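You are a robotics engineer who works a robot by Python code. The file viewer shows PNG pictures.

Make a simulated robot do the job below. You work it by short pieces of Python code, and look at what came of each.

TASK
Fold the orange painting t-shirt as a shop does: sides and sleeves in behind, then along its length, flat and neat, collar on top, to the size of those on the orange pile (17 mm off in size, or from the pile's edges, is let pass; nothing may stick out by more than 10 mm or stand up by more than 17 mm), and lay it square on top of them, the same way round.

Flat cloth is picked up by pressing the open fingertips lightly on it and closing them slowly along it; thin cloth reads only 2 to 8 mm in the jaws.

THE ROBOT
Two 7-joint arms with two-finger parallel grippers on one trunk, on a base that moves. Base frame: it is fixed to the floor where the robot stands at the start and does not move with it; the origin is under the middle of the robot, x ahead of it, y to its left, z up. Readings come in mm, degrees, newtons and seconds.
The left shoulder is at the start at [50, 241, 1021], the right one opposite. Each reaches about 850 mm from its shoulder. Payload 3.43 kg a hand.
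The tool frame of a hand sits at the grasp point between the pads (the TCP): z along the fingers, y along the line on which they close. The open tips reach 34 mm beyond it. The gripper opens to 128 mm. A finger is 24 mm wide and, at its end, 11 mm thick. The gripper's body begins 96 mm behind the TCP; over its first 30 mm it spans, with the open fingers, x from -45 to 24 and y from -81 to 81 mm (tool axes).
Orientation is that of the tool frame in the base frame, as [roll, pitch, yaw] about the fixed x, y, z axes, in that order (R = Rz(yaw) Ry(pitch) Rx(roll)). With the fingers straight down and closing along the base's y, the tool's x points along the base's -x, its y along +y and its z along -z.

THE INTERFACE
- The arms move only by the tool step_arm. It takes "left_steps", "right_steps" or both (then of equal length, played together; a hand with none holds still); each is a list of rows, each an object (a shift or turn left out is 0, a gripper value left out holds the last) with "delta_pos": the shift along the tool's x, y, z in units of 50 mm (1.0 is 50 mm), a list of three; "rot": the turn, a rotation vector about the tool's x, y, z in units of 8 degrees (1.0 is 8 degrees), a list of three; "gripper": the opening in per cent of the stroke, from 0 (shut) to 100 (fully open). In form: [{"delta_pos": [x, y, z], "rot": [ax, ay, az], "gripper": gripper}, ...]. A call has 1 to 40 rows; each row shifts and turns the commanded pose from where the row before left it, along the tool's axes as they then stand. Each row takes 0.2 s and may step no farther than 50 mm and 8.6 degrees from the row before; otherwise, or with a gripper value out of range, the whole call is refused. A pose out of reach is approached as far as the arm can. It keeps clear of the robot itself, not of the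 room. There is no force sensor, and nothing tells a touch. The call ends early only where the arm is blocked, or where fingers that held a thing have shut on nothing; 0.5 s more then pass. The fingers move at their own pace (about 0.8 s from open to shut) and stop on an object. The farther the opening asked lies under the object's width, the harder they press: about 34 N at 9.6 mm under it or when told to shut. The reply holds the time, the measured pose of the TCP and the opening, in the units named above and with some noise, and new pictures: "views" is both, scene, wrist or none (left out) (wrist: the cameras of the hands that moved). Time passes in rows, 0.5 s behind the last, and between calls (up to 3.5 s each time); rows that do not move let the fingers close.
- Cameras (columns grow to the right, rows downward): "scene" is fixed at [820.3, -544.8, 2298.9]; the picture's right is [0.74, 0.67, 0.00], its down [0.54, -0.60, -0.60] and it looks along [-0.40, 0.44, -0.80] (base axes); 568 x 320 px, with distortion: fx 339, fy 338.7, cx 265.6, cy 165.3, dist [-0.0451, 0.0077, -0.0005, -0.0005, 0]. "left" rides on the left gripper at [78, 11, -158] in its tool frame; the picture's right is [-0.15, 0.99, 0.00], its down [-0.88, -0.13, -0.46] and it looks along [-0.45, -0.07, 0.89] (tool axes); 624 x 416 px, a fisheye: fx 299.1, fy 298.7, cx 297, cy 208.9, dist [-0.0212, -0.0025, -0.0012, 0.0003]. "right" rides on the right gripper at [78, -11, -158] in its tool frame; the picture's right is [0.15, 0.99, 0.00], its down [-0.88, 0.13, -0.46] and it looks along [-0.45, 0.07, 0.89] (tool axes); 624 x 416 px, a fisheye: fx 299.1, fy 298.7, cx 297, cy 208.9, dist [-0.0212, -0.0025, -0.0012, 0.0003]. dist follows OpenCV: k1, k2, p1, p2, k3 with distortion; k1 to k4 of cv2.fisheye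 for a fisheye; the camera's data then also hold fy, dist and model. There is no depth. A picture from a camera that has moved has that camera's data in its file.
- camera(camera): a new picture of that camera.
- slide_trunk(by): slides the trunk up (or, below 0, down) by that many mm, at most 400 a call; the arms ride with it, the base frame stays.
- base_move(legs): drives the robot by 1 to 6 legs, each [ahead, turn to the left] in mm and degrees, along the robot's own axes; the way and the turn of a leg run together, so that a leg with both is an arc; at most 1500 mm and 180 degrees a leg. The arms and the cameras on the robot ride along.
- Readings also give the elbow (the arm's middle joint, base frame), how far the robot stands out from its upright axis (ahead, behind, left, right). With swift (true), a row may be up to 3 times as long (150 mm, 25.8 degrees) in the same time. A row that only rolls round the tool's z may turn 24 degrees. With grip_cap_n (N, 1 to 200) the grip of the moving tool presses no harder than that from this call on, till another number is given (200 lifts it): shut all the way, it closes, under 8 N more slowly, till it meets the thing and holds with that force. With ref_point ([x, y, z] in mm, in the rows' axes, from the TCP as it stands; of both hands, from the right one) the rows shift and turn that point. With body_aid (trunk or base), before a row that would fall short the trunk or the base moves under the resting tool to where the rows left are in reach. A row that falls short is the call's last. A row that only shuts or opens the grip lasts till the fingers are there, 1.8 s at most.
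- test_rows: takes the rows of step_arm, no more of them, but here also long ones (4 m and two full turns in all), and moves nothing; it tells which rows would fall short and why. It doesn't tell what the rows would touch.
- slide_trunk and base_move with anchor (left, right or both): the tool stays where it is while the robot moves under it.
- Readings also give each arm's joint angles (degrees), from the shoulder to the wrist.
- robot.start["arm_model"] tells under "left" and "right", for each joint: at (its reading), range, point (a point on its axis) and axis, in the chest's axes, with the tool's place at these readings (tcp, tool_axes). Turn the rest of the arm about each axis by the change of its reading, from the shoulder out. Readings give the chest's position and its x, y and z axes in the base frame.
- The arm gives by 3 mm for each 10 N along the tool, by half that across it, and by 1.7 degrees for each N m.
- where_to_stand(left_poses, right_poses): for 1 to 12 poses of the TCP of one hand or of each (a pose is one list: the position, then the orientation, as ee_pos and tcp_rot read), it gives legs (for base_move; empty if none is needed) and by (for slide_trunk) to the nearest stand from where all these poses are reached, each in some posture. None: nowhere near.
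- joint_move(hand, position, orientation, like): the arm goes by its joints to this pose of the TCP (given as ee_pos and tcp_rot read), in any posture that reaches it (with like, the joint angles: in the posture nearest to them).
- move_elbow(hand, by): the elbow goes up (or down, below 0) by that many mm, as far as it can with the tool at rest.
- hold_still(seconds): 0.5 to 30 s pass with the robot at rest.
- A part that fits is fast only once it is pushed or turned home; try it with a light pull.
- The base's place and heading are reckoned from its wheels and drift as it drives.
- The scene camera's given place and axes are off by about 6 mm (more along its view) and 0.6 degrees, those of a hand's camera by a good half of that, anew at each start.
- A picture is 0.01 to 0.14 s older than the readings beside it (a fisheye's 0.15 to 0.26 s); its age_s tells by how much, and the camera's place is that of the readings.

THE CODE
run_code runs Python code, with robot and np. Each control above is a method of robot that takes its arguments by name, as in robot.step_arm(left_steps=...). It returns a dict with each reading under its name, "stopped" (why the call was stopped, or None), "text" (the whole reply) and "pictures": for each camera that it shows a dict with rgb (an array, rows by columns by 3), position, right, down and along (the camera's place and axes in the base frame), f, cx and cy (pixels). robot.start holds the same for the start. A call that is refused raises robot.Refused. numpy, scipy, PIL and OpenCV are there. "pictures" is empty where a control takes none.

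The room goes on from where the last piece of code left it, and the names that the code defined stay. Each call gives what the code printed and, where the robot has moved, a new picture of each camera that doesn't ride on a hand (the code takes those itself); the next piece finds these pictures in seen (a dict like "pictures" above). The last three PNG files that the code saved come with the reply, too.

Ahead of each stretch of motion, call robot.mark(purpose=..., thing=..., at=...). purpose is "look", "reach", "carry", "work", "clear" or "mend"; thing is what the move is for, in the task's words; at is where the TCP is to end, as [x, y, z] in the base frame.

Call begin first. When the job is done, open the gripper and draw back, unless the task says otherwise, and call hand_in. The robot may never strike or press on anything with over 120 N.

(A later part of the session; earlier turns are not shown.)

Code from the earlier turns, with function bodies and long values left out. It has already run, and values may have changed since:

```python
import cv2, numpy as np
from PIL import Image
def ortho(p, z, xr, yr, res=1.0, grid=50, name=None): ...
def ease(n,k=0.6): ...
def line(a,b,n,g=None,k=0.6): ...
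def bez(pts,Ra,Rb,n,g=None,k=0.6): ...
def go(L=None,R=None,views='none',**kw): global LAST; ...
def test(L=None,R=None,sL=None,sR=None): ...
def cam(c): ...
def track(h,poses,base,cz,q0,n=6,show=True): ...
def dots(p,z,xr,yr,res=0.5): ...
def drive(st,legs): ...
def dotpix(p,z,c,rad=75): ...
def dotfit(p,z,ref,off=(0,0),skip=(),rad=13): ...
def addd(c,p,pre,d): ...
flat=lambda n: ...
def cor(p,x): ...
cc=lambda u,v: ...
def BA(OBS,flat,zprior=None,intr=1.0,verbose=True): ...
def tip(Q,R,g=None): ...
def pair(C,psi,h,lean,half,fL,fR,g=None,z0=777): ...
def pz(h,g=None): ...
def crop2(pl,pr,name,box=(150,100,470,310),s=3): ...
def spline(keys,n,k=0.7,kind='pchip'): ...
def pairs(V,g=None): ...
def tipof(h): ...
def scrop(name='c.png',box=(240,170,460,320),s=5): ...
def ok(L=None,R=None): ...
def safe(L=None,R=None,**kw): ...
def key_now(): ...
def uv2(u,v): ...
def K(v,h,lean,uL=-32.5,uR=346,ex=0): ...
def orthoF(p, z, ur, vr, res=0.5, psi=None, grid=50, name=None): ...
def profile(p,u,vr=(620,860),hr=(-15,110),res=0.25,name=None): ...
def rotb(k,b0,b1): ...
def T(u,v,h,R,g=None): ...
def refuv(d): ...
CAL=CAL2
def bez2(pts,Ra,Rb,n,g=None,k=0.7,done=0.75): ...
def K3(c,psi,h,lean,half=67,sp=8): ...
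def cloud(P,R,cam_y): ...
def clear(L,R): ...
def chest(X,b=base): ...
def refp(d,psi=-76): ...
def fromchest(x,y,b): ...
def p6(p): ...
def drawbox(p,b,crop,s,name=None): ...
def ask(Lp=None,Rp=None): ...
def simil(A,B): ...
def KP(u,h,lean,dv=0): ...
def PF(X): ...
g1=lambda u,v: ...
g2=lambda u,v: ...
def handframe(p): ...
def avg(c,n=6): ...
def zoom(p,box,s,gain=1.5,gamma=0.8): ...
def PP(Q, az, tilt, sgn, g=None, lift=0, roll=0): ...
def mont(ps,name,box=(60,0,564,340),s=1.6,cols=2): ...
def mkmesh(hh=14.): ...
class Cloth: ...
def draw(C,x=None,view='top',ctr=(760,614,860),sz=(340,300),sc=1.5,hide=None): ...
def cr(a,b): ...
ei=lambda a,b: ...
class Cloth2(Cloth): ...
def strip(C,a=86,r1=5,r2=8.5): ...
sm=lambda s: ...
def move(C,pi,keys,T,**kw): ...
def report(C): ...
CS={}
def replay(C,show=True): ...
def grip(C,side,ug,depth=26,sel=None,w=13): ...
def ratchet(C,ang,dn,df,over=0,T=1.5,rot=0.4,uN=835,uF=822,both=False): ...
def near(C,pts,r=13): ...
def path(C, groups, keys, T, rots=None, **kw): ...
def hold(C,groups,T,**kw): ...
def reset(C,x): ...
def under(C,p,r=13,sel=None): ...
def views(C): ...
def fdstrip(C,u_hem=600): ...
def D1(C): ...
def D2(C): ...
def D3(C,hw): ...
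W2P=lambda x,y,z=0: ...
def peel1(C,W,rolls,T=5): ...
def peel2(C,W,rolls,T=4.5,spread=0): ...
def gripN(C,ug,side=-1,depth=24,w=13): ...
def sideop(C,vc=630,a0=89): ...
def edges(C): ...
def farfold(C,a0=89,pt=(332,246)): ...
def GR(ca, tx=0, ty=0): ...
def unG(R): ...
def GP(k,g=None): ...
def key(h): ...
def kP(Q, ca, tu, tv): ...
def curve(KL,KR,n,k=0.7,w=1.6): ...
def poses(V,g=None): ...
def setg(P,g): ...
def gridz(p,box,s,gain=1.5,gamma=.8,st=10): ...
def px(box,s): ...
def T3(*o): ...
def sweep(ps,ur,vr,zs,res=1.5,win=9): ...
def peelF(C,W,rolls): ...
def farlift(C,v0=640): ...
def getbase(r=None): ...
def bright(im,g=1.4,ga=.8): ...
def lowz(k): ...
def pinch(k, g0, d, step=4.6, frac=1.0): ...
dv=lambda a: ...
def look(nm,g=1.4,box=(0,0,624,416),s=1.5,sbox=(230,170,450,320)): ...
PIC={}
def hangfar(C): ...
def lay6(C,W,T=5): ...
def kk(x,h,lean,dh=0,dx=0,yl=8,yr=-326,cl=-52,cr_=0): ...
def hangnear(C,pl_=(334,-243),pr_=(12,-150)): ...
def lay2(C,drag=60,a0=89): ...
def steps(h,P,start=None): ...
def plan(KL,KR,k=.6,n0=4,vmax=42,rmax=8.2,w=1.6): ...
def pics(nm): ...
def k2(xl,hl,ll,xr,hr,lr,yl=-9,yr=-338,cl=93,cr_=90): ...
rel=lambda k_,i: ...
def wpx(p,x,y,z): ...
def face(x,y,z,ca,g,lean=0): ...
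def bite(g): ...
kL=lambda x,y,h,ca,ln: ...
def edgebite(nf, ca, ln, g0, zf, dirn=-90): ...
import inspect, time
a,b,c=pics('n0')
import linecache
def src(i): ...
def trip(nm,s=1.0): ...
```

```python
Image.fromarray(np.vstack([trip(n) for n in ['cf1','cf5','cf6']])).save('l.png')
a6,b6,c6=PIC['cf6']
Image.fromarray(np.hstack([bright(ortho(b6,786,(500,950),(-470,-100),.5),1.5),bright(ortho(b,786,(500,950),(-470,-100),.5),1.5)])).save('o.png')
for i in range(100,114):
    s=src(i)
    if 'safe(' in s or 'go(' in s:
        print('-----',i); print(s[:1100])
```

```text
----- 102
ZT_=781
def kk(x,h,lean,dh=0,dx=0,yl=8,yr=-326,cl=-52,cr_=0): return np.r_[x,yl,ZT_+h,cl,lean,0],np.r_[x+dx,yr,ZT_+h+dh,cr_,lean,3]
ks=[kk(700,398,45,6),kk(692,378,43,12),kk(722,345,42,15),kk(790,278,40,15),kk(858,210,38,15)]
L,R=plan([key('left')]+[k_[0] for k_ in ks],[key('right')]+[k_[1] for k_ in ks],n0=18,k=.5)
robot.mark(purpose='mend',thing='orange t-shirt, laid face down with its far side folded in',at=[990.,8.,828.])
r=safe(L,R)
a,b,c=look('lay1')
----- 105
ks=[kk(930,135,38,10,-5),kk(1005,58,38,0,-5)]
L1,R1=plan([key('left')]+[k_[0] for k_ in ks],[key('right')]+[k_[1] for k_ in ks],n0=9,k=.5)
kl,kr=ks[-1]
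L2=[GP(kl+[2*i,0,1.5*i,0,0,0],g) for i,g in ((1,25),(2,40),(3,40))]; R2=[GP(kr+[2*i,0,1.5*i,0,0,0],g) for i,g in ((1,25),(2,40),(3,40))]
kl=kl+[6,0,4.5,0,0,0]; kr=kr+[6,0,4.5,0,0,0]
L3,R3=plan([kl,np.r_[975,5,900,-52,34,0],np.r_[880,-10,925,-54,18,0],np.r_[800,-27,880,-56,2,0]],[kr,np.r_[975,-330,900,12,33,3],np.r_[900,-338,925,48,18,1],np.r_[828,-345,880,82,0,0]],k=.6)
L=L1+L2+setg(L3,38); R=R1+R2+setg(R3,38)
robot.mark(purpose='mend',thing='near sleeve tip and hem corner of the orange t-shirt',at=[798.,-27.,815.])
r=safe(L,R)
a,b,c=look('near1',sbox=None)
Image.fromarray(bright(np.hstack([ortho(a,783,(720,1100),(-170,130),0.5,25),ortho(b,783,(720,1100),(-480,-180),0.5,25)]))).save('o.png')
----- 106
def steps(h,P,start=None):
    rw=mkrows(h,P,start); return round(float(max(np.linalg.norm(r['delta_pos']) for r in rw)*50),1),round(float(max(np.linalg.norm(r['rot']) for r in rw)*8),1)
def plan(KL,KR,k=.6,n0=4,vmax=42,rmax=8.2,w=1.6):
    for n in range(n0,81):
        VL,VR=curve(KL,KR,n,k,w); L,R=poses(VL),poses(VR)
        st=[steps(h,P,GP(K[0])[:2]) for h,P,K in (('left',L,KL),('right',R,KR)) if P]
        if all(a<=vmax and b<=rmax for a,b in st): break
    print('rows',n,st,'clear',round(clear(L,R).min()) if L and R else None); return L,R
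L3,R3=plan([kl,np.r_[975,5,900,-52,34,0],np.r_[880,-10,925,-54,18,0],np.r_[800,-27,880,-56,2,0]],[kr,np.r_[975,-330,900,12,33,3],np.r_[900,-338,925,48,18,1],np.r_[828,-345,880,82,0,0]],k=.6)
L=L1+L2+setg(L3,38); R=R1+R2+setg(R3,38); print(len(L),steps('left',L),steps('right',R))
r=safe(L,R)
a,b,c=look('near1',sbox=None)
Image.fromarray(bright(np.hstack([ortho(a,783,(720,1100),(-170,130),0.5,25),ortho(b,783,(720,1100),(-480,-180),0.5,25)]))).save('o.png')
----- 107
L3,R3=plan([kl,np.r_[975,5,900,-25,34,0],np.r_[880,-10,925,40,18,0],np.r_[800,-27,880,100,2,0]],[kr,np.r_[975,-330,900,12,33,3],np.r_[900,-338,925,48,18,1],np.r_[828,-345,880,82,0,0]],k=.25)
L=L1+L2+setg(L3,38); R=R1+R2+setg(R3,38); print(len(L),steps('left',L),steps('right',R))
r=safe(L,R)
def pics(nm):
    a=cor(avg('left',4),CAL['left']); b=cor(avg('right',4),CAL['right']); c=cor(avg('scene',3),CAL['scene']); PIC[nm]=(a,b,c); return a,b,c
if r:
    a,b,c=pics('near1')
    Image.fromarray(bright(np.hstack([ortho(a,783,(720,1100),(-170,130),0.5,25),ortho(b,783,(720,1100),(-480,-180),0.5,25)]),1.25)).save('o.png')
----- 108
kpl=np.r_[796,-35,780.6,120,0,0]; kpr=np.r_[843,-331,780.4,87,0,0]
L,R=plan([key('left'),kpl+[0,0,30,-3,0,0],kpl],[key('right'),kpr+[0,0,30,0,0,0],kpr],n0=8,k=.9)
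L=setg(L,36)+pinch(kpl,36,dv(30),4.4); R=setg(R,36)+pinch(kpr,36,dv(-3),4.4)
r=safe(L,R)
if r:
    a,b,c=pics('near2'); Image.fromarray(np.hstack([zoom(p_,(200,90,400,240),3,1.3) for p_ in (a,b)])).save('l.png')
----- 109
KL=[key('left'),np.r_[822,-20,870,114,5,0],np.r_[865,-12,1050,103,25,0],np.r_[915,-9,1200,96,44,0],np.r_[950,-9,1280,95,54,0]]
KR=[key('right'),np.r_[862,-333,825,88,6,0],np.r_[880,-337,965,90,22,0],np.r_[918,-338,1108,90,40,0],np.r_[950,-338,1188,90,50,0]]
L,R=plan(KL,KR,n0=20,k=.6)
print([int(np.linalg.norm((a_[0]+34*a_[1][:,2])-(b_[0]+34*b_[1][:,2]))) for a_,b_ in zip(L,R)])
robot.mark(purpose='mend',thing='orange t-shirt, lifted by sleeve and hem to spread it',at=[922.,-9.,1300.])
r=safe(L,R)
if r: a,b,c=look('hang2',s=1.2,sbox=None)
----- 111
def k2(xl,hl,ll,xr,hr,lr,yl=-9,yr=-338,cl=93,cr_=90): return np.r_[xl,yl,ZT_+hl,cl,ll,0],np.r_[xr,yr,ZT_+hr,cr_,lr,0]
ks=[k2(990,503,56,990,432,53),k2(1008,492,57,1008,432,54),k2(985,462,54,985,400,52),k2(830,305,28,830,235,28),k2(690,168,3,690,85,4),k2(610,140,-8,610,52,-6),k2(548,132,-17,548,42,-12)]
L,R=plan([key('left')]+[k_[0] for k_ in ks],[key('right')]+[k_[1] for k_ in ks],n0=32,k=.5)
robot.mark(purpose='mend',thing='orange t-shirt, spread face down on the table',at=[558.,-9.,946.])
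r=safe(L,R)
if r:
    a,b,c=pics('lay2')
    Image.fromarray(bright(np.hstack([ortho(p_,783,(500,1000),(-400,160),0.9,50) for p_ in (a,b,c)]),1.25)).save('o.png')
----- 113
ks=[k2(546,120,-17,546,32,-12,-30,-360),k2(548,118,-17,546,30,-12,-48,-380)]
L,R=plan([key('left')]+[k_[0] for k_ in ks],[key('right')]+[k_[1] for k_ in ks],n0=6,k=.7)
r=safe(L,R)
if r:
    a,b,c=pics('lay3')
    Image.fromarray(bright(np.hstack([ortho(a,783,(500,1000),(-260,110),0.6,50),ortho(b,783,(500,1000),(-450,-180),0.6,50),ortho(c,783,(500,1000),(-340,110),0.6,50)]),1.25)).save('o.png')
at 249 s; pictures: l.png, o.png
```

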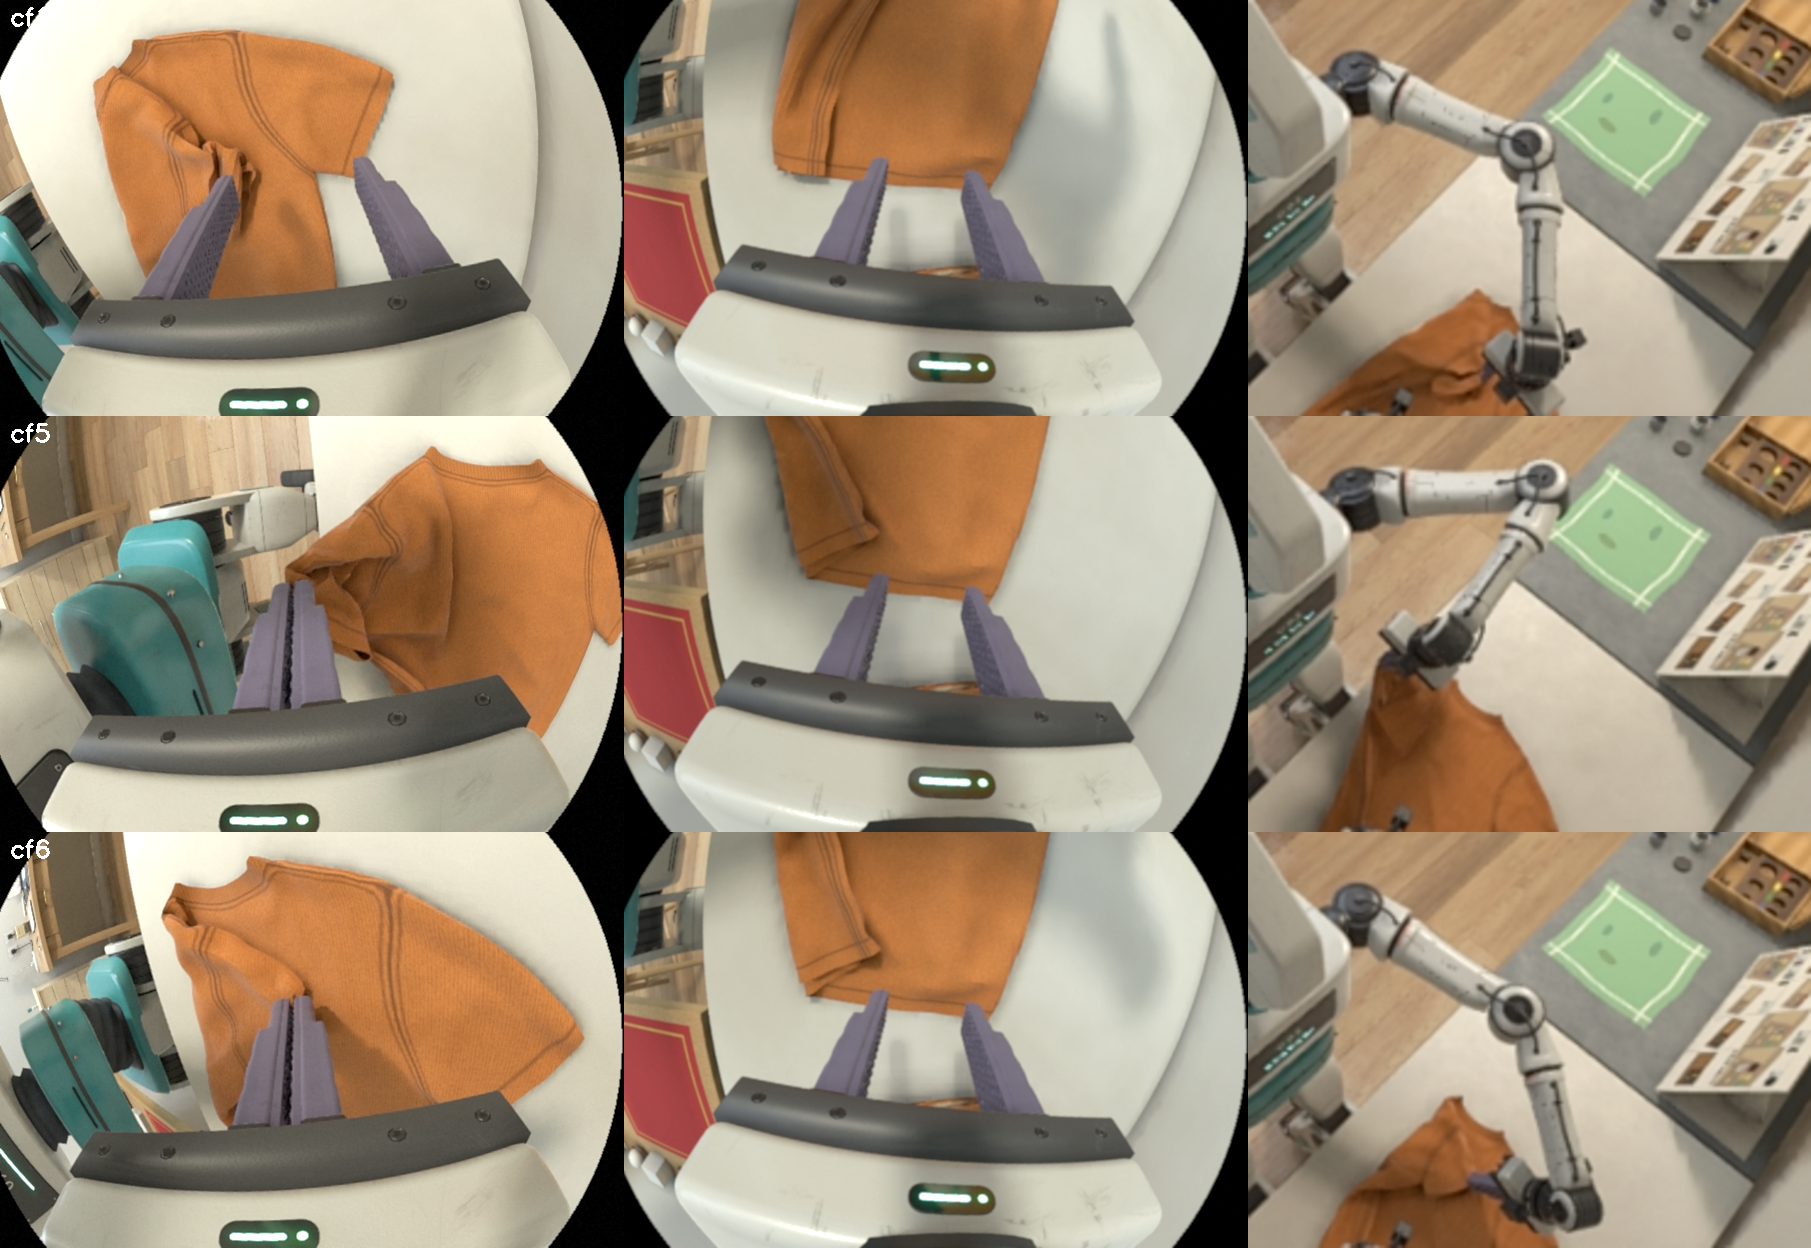

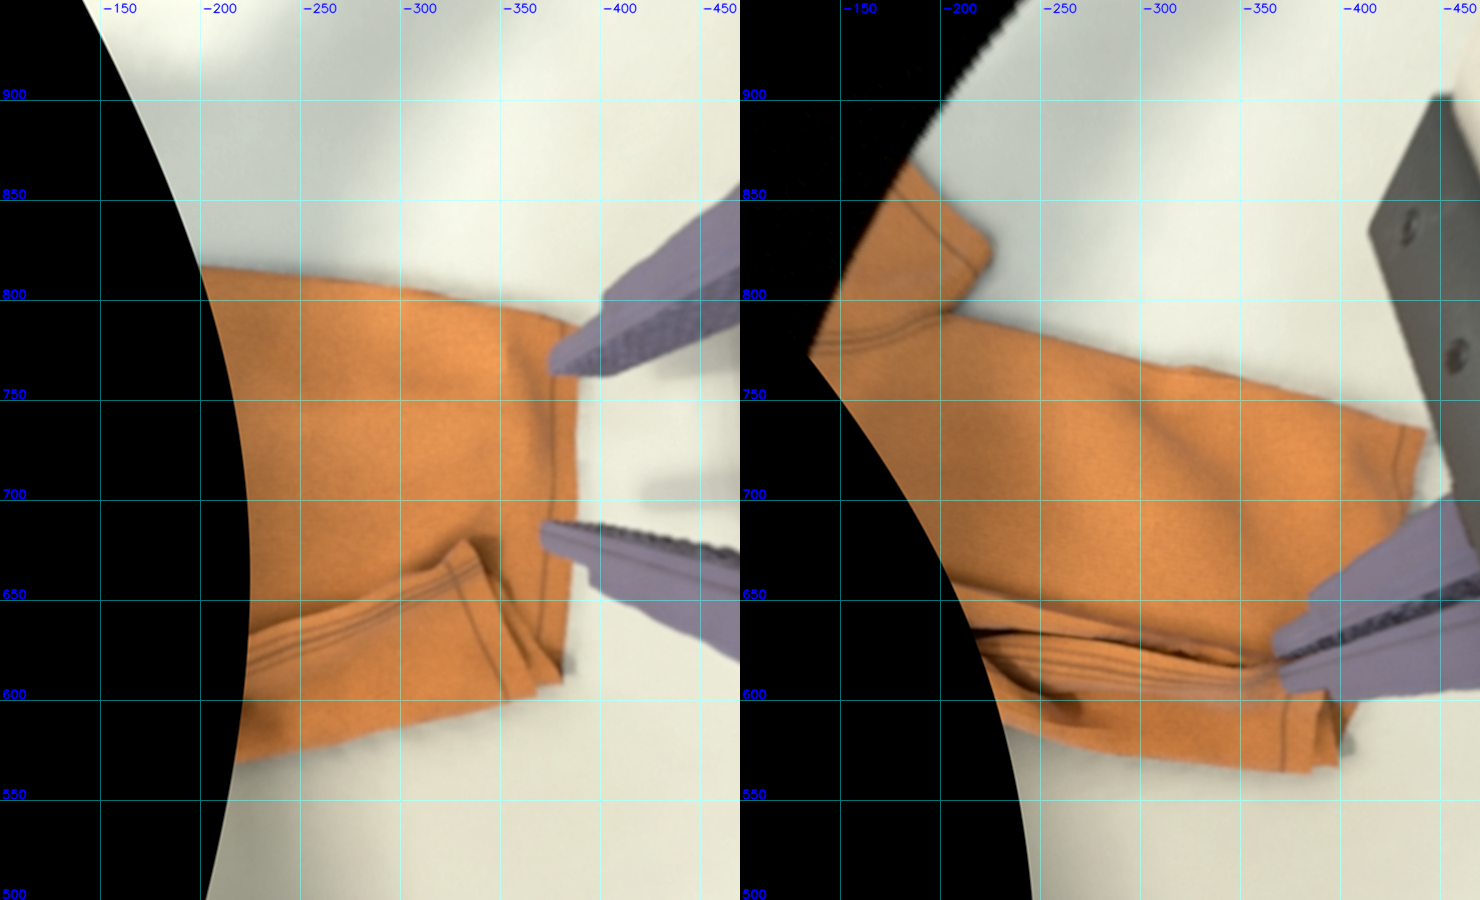

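```python
ca=98; d_=dv(ca-90); nf=np.array([636.,-363.])
sp=lambda g,z,ln=0:np.r_[nf+d_*g/2,z+g/2*np.sin(np.radians(-ln)),ca,ln*d_[0],ln*d_[1]]
_,R=plan(None,[key('right'),sp(3,800,-5)+[-2,0,0,0,0,0],sp(3,782.8)],n0=6,k=.8)
R=setg(R,0)+[GP(sp(g,782.8),g) for g in (8,15,22,29,36,42,42)]
robot.mark(purpose='mend',thing='near hem corner of the orange t-shirt, freed from the back ply',at=[657.,-360.,817.])
r=safe(None,R)
if r:
    b=cor(avg('right',8),CAL['right']); PIC['rg0']=b
    Image.fromarray(zoom(b,(180,0,480,230),4,1.7)).save('l.png')
    Image.fromarray(bright(ortho(b,786,(520,830),(-460,-220),.35,25),1.6)).save('o.png')
```

```text
rows 6 [(10.5, 3.3)] clear None
right at [ 658.  -360.4  819. ] err [ 1.2 -0.3  2.2] ang 0.3 gap 41.5 q [97.6, 38.4, -110.0, 112.1, -89.8, 73.6, -30.2] elb [532.0, -620.0, 1139.0]
t 251.2 stopped None chest [265.7, -176.6, 1112.5]
at 251 s; pictures: scene, l.png, o.png
```

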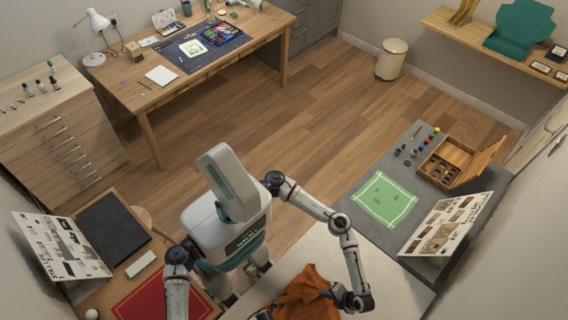

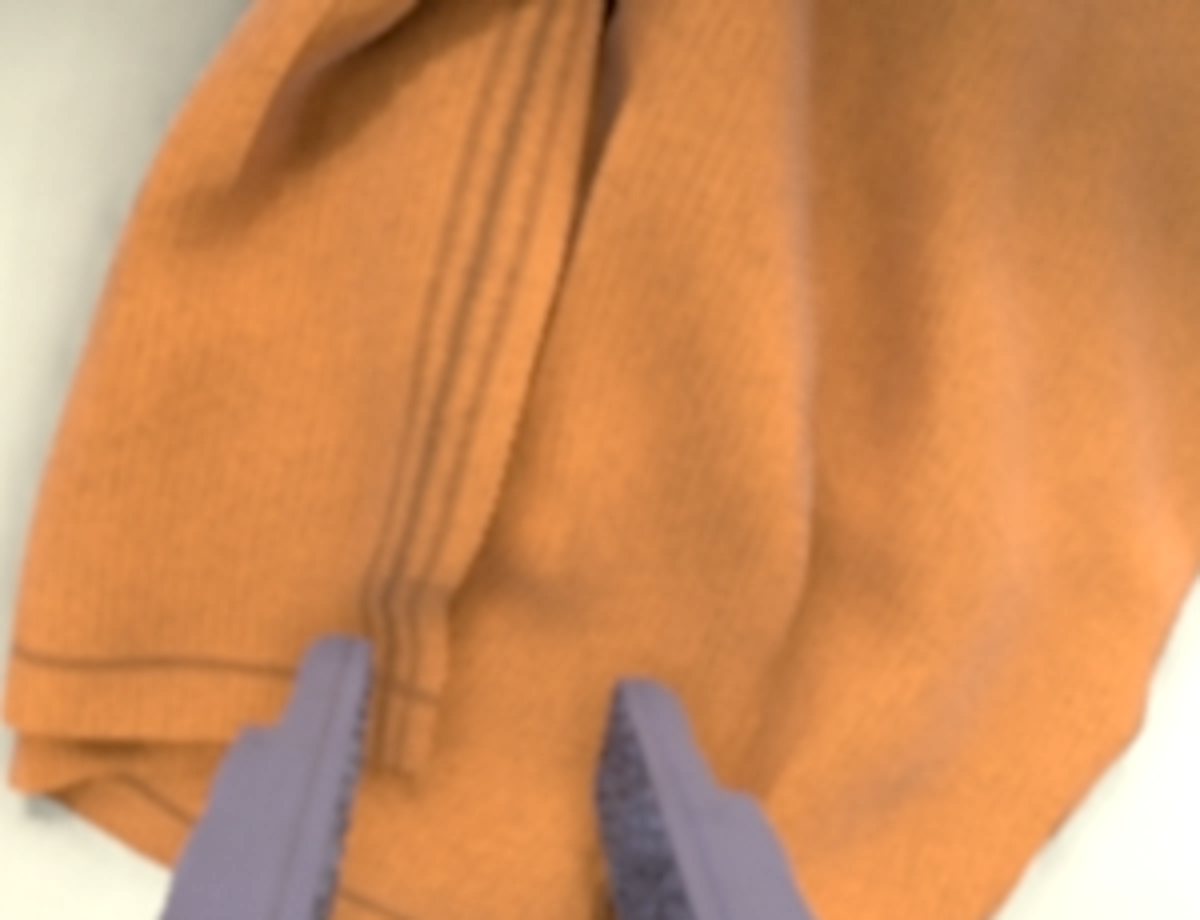

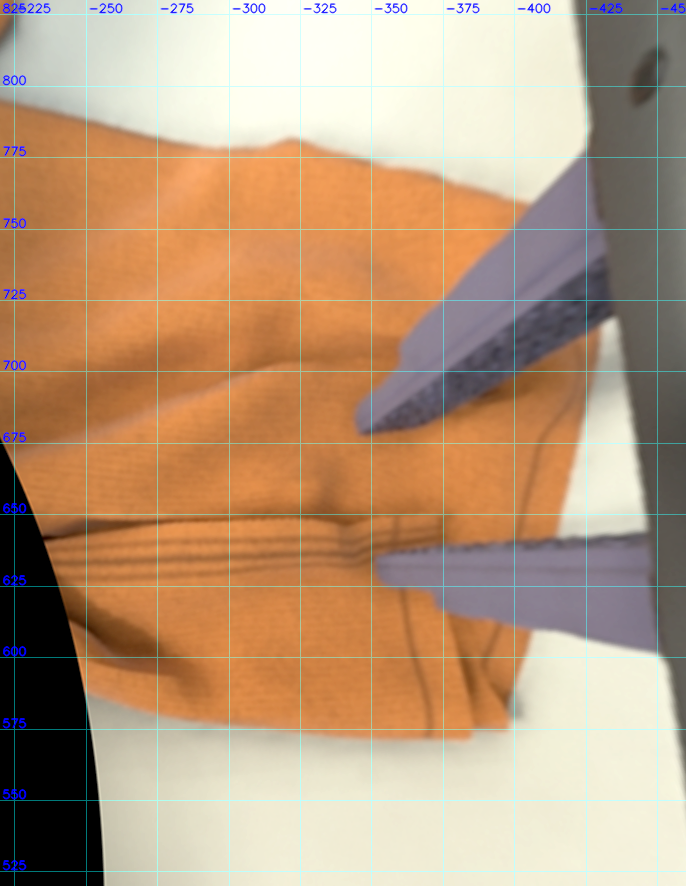

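```python
ca=93; d_=dv(ca-90); nf=np.array([625.5,-362.]); ln=4
sp=lambda g,z:np.r_[nf+d_*g/2,z-g/2*np.sin(np.radians(ln)),ca,ln*d_[0],ln*d_[1]]   # z: height of the far fingertip
k0=key('right')
_,R=plan(None,[k0,k0+[-1,0,15,-1,1,0],sp(29,803),sp(29,791)],n0=6,k=.7)
r=safe(None,setg(R,[42,36,30,29,29,29][:len(R)]+[29]*(len(R)-6)))
if r:
    b=cor(avg('right',8),CAL['right']); PIC['rg1']=b
    Image.fromarray(zoom(b,(220,60,400,220),6.5,1.7)).save('l.png')
    Image.fromarray(bright(ortho(b,792,(540,760),(-430,-240),.3,25),1.6)).save('o.png')
```

```text
rows 6 [(10.2, 2.6)] clear None
right at [ 639.  -362.3  824.8] err [ 1.4 -0.9  0.9] ang 0.2 gap 28.6 q [98.7, 41.7, -110.3, 120.6, -95.6, 72.9, -19.0] elb [520.0, -634.0, 1142.0]
t 252.8 stopped None chest [265.9, -176.8, 1112.5]
at 253 s; pictures: scene, l.png, o.png
```

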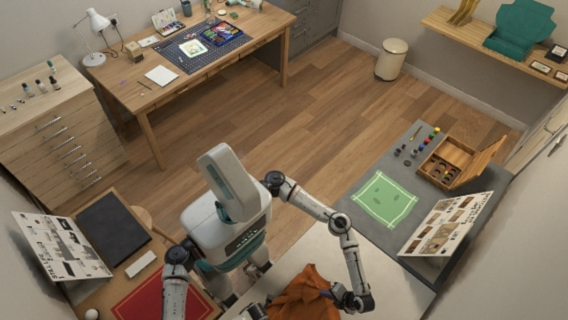

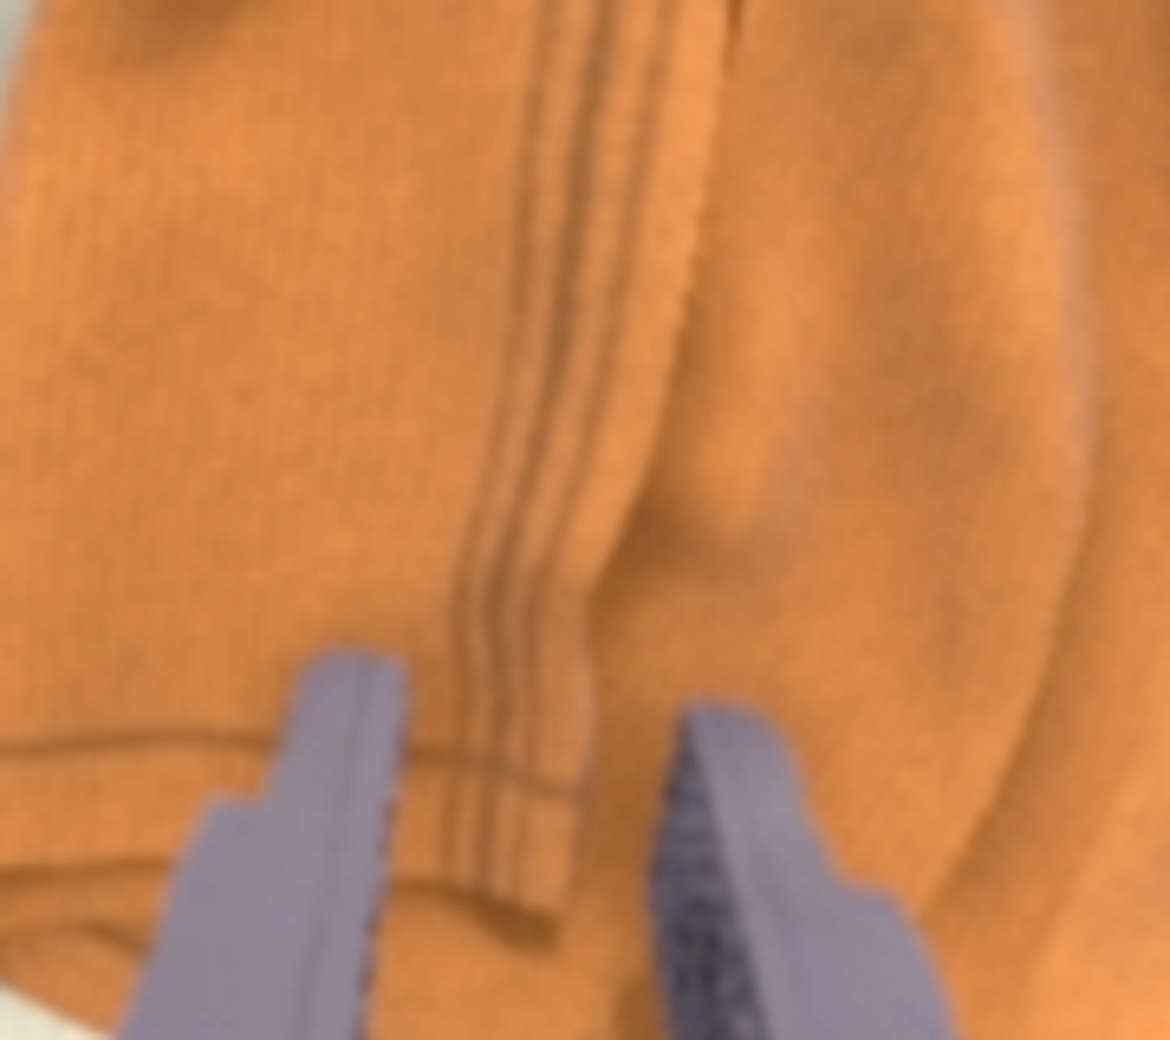

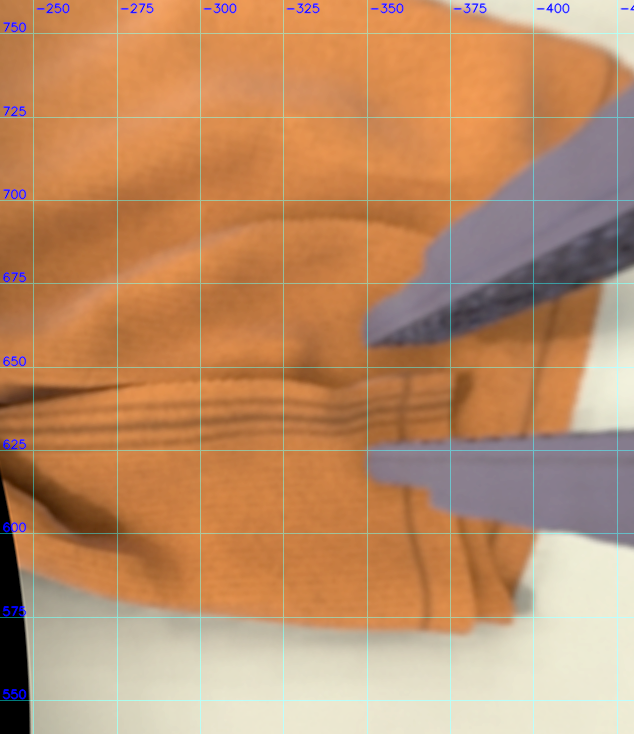

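```python
R=[GP(sp(g,790.3),g) for g in (24,19,14,9,5)]+[GP(sp(4,790.3),0),GP(sp(3,791),0)]
k1=sp(3,791)
_,R2=plan(None,[k1,k1+[-5,0,14,0,0,0],np.r_[612,-364,826,92,-2,0]],n0=5,k=.6)
robot.mark(purpose='mend',thing='near hem corner of the orange t-shirt',at=[613.,-364.,860.])
r=safe(None,R+setg(R2,0))
if r:
    b=cor(avg('right',8),CAL['right']); PIC['rg2']=b
    Image.fromarray(zoom(b,(180,0,480,260),4,1.7)).save('l.png')
    Image.fromarray(bright(ortho(b,788,(520,830),(-460,-220),.35,25),1.6)).save('o.png')
```

```text
rows 5 [(9.8, 2.6)] clear None
right at [ 613.9 -365.   860.6] err [ 0.7 -1.   0.6] ang 0.2 gap 2.0 q [103.3, 42.7, -108.0, 121.5, -84.1, 78.0, -20.5] elb [513.0, -637.0, 1161.0]
t 256.3 stopped None chest [265.8, -176.8, 1111.2]
at 256 s; pictures: scene, l.png, o.png
```

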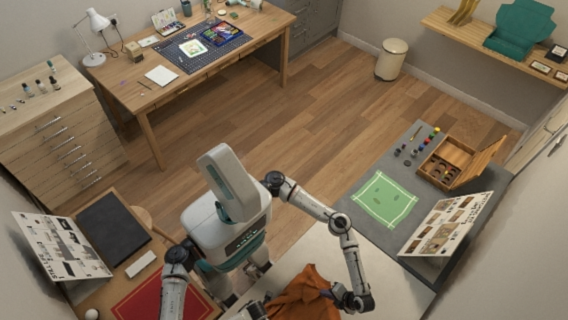

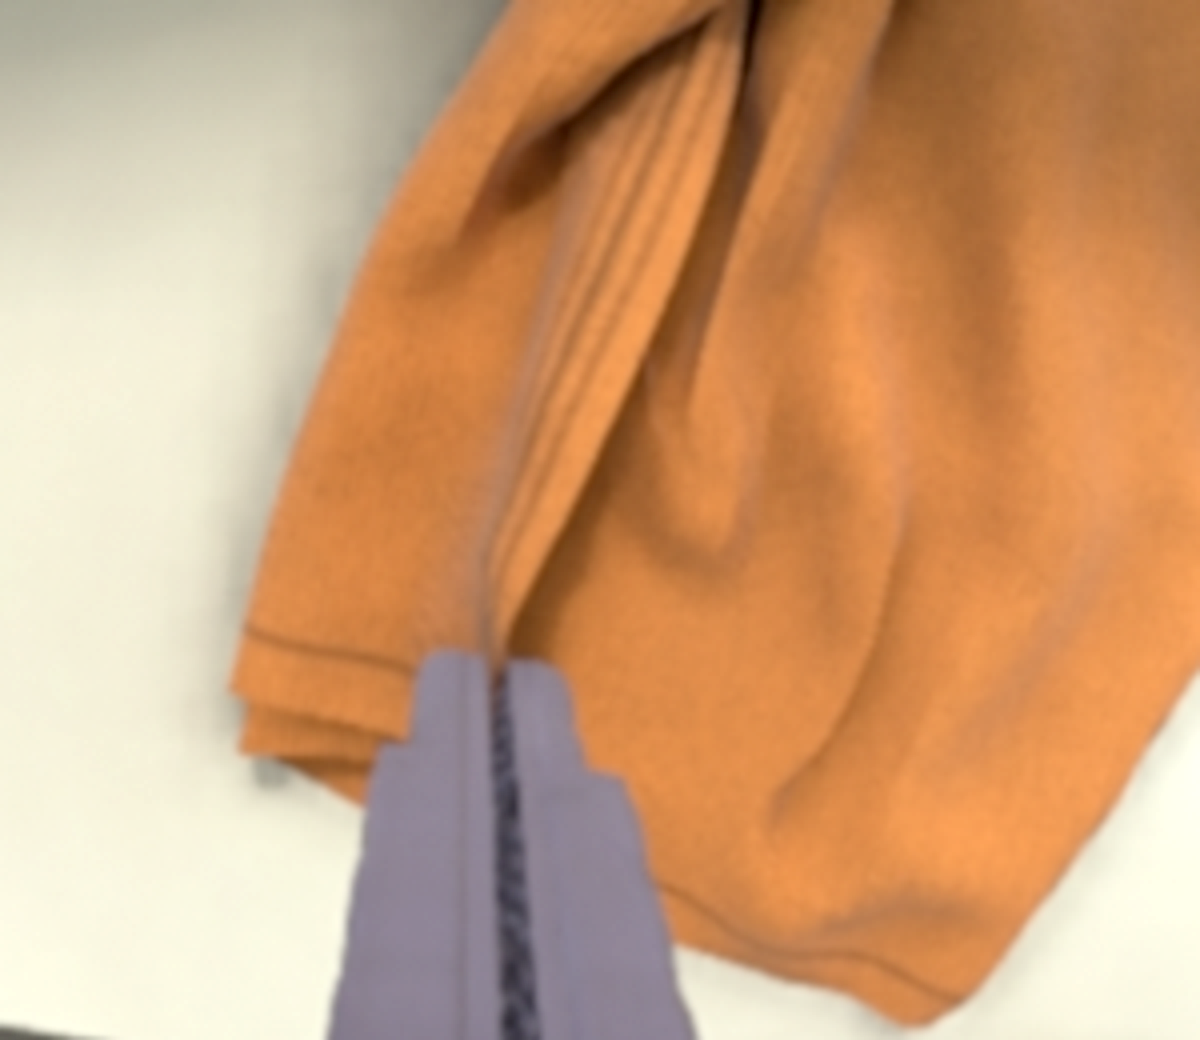

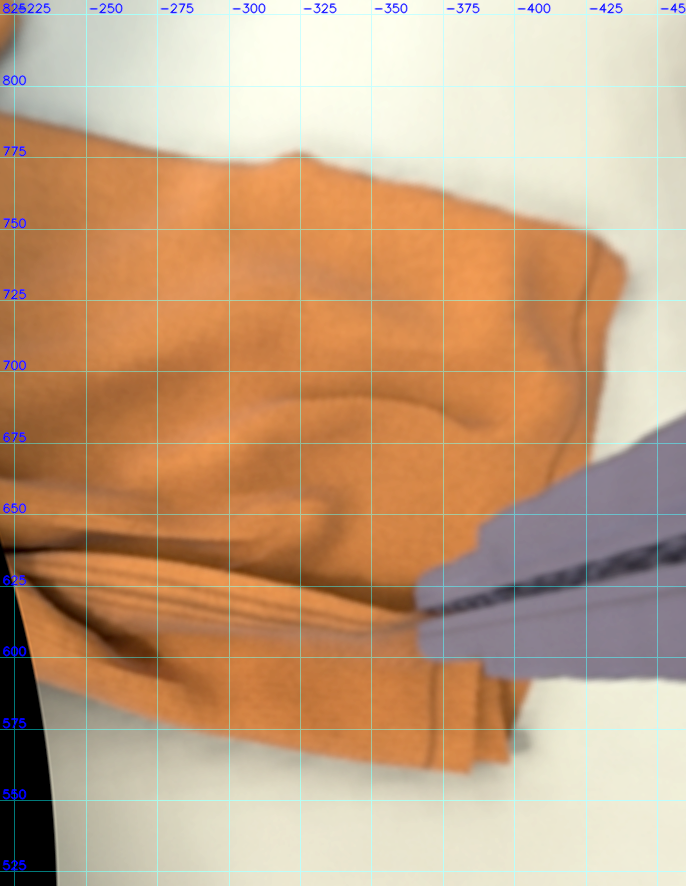

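```python
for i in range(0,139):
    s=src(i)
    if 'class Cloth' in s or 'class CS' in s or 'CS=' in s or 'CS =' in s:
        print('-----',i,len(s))
import os; print(os.cpu_count(), os.listdir('.'))
import shutil; print(shutil.which('gcc'),shutil.which('cc'),shutil.which('g++'))
try:
    import numba; print('numba')
except Exception as e: print(e)
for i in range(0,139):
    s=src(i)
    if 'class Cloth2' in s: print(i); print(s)
```

```text
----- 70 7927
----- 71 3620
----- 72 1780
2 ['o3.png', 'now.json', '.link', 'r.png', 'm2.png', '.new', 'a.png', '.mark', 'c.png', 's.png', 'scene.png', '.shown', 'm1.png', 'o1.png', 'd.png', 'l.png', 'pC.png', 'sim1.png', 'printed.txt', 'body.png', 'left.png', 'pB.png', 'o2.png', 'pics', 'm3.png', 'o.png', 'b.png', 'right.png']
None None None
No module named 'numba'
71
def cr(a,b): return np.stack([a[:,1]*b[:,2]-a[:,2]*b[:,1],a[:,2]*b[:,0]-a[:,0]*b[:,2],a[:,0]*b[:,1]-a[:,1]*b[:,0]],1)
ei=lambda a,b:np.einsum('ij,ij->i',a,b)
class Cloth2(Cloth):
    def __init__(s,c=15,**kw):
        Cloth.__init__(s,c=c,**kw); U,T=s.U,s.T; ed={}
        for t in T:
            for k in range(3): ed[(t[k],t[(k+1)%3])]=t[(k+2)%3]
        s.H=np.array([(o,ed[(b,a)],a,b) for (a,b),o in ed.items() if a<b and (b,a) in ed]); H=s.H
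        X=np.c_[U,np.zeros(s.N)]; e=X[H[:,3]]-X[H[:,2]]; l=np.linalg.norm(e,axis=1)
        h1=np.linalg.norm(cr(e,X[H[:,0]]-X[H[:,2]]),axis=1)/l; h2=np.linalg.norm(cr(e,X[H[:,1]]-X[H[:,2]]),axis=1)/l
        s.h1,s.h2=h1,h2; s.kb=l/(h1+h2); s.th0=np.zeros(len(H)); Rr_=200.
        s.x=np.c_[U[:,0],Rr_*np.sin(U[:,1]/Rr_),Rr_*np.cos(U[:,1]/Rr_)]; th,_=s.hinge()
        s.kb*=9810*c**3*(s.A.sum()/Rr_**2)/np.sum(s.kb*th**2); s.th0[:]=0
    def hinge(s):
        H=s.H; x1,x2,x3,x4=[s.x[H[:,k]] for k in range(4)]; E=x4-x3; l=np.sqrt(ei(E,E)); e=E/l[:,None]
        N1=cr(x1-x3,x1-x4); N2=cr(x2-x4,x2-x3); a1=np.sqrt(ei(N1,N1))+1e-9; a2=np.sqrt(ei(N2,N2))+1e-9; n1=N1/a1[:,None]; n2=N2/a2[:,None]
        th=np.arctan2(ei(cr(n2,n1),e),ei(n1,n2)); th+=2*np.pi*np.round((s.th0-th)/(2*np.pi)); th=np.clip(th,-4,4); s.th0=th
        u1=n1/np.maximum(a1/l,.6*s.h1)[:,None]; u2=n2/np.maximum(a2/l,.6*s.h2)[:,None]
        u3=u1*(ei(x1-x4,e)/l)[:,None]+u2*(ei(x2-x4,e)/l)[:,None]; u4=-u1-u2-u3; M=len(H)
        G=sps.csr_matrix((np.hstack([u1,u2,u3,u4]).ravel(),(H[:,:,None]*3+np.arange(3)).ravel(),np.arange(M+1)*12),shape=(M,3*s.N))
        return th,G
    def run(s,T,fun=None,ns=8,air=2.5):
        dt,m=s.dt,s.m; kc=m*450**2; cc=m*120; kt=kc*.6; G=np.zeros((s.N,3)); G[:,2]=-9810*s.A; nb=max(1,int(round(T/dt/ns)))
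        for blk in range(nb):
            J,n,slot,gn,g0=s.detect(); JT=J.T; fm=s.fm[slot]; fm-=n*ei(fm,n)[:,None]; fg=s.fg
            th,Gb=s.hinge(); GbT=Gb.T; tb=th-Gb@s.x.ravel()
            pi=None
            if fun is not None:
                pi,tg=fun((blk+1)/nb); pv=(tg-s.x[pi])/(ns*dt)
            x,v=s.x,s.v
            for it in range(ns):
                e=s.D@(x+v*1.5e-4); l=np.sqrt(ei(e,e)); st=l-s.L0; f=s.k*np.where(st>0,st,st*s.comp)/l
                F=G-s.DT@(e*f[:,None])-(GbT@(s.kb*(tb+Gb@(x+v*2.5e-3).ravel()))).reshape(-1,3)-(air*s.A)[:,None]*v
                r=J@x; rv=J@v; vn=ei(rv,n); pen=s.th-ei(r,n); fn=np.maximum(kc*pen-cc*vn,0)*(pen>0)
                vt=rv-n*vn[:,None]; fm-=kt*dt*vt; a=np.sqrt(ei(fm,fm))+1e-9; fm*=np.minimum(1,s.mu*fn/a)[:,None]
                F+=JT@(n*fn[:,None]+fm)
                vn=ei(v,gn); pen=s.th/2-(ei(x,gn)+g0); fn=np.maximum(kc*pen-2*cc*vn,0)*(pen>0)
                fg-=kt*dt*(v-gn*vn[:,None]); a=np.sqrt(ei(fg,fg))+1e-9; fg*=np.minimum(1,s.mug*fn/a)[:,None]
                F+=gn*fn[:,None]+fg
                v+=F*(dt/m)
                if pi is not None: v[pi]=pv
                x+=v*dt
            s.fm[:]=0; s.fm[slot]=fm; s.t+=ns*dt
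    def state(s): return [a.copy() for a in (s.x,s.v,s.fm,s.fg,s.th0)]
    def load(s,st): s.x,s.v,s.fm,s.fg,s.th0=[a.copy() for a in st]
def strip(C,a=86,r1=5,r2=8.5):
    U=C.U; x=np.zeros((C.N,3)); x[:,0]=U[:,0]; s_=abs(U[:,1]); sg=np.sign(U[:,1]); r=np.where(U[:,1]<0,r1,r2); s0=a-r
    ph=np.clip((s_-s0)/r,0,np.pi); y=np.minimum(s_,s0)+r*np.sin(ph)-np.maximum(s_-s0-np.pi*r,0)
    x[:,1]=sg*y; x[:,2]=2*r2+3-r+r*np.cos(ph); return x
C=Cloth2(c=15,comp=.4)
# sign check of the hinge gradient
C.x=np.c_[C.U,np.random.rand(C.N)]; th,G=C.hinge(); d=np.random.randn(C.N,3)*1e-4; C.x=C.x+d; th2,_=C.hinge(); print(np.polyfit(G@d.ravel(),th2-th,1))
at 256 s; pictures: none, as the robot has not moved
```

```python
def flat0(C,xc,yh):
    C.box=None; C.zt=781.; reset(C,np.c_[xc+C.U[:,1],yh+C.U[:,0],np.full(C.N,783.3)])
RZ=np.array([[0,-1,0],[1,0,0],[0,0,1.]])
def drw(C,ctr=(760,-190),sz=(560,620),sc=.8):
    x=C.x@RZ.T; c=RZ@np.array([ctr[0],ctr[1],800.]); return draw(C,x=x,ctr=c,sz=sz,sc=sc)
def drs(C,ctr=(760,1000),sz=(620,560),sc=.6): return draw(C,view='near',ctr=(ctr[0],0,ctr[1]),sz=sz,sc=sc)
def pad(ims):
    H=max(i.shape[0] for i in ims); return np.hstack([np.pad(i,((0,H-i.shape[0]),(0,2),(0,0))) for i in ims])
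def hanglay(C,dh,dy,pl=(330,-250),pr=(12,-150),ym=-190,top=440):
    flat0(C,720,-370); g=near(C,[pl,pr],13)
    W=[(600,130),(760,300),(930,top),(960,top+10)]
    mk=lambda W,d:[[(x,ym+s*dy/2,781+max(h+(dd if s>0 else 0),20)) for (x,h),dd in zip(W,d)] for s in (1,-1)]
    path(C,g,mk(W,[dh*.6+30,dh,dh,dh]),3,rots=[(0,a,0) for a in (60,80,90,90)]); hold(C,g,.6,air=6); ims=[draw(C,view='end',ctr=(900,-190,1040),sz=(560,620),sc=.6),drs(C,(900,1040),(300,620))]
    W=[(935,400),(790,235),(660,85),(590,52),(548,42)]
    path(C,g,mk(W,[dh,dh,dh*.5+42,dh*.2+70,85]),4,rots=[(0,-a,0) for a in (0,5,15,25,30)]); hold(C,g,.3,air=6); ims.append(drw(C))
    return ims
C=CS[(13,.6)]; C.mu,C.mug=.8,.3
t=time.time(); out=[pad(hanglay(C,71,329)+hanglay(C,0,335)),pad(hanglay(C,-60,330)+hanglay(C,30,345))]; print(time.time()-t)
Image.fromarray(np.vstack(out)).save('s.png')
```

```text
49.31619119644165
at 256 s; pictures: s.png
```

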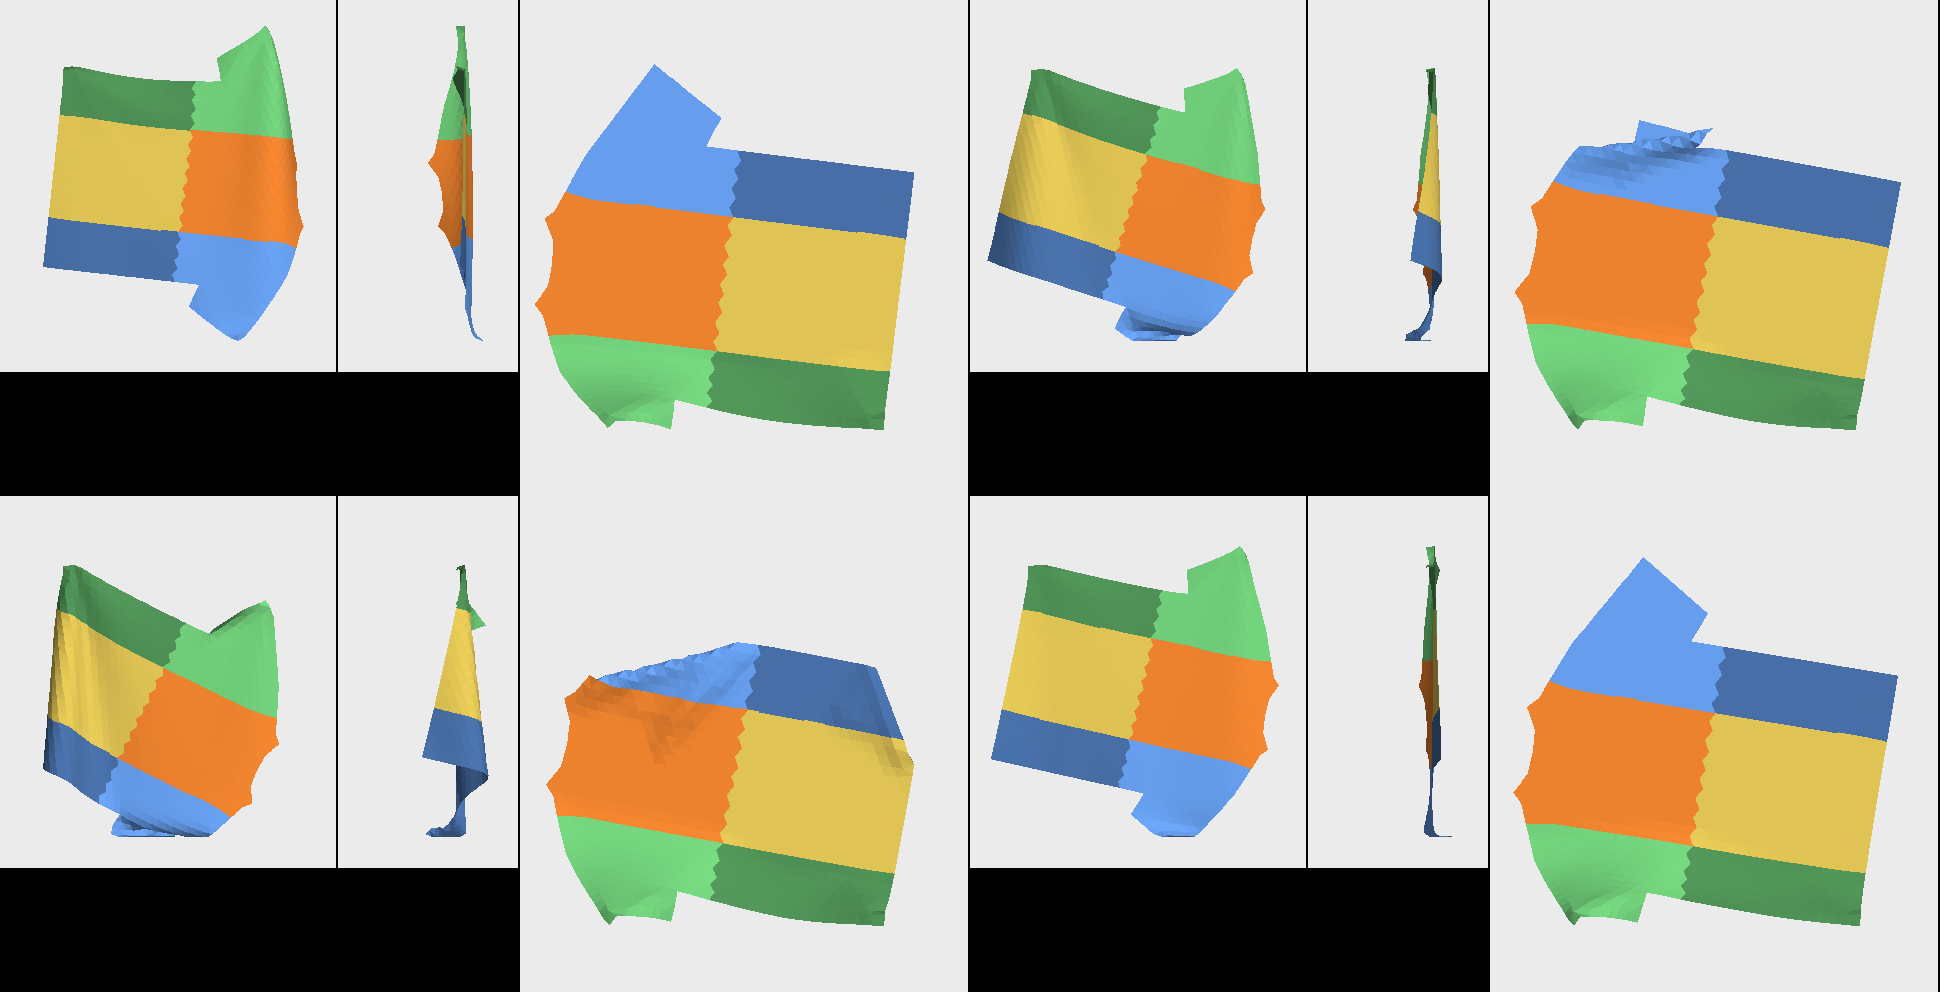

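```python
KL=[key('left'),kL(715,-62,110,89,-25),kL(728,-45,255,91,0),kL(820,-28,440,93,32),kL(950,-23,524,93,54)]
KR=[key('right'),kL(625,-366,95,91,0),kL(688,-366,220,90,8),kL(810,-365,400,90,31),kL(950,-364,482,90,53)]
L,R=plan(KL,KR,n0=20,k=.6)
print([int(np.linalg.norm((a_[0]+34*a_[1][:,2])-(b_[0]+34*b_[1][:,2]))) for a_,b_ in zip(L,R)])
robot.mark(purpose='mend',thing='orange t-shirt, lifted by sleeve and hem to drop its pleats',at=[922.,-23.,1325.])
r=safe(L,R)
if r: a,b,c=look('hang3',s=1.4,sbox=(300,180,480,320))
```

```text
rows 21 [(38.7, 6.4), (40.3, 4.7)] clear 167
[315, 315, 315, 316, 318, 320, 321, 323, 325, 328, 331, 334, 337, 339, 340, 341, 342, 342, 343, 343, 343]
left at [ 921.7  -23.4 1326. ] err [-0.8 -0.4  1. ] ang 0.4 gap 2.0 q [133.8, 26.6, -94.5, 64.7, 82.7, -80.7, -45.0] elb [554.0, 162.0, 1308.0]
right at [ 924.4 -364.8 1283.2] err [ 1.6 -0.8 -0.3] ang 0.4 gap 2.0 q [127.6, 20.1, -93.4, 61.1, -95.2, 73.1, -51.5] elb [523.0, -529.0, 1292.0]
t 261.0 stopped None chest [265.8, -176.8, 1111.1]
at 262 s; pictures: scene, l.png, s.png
```

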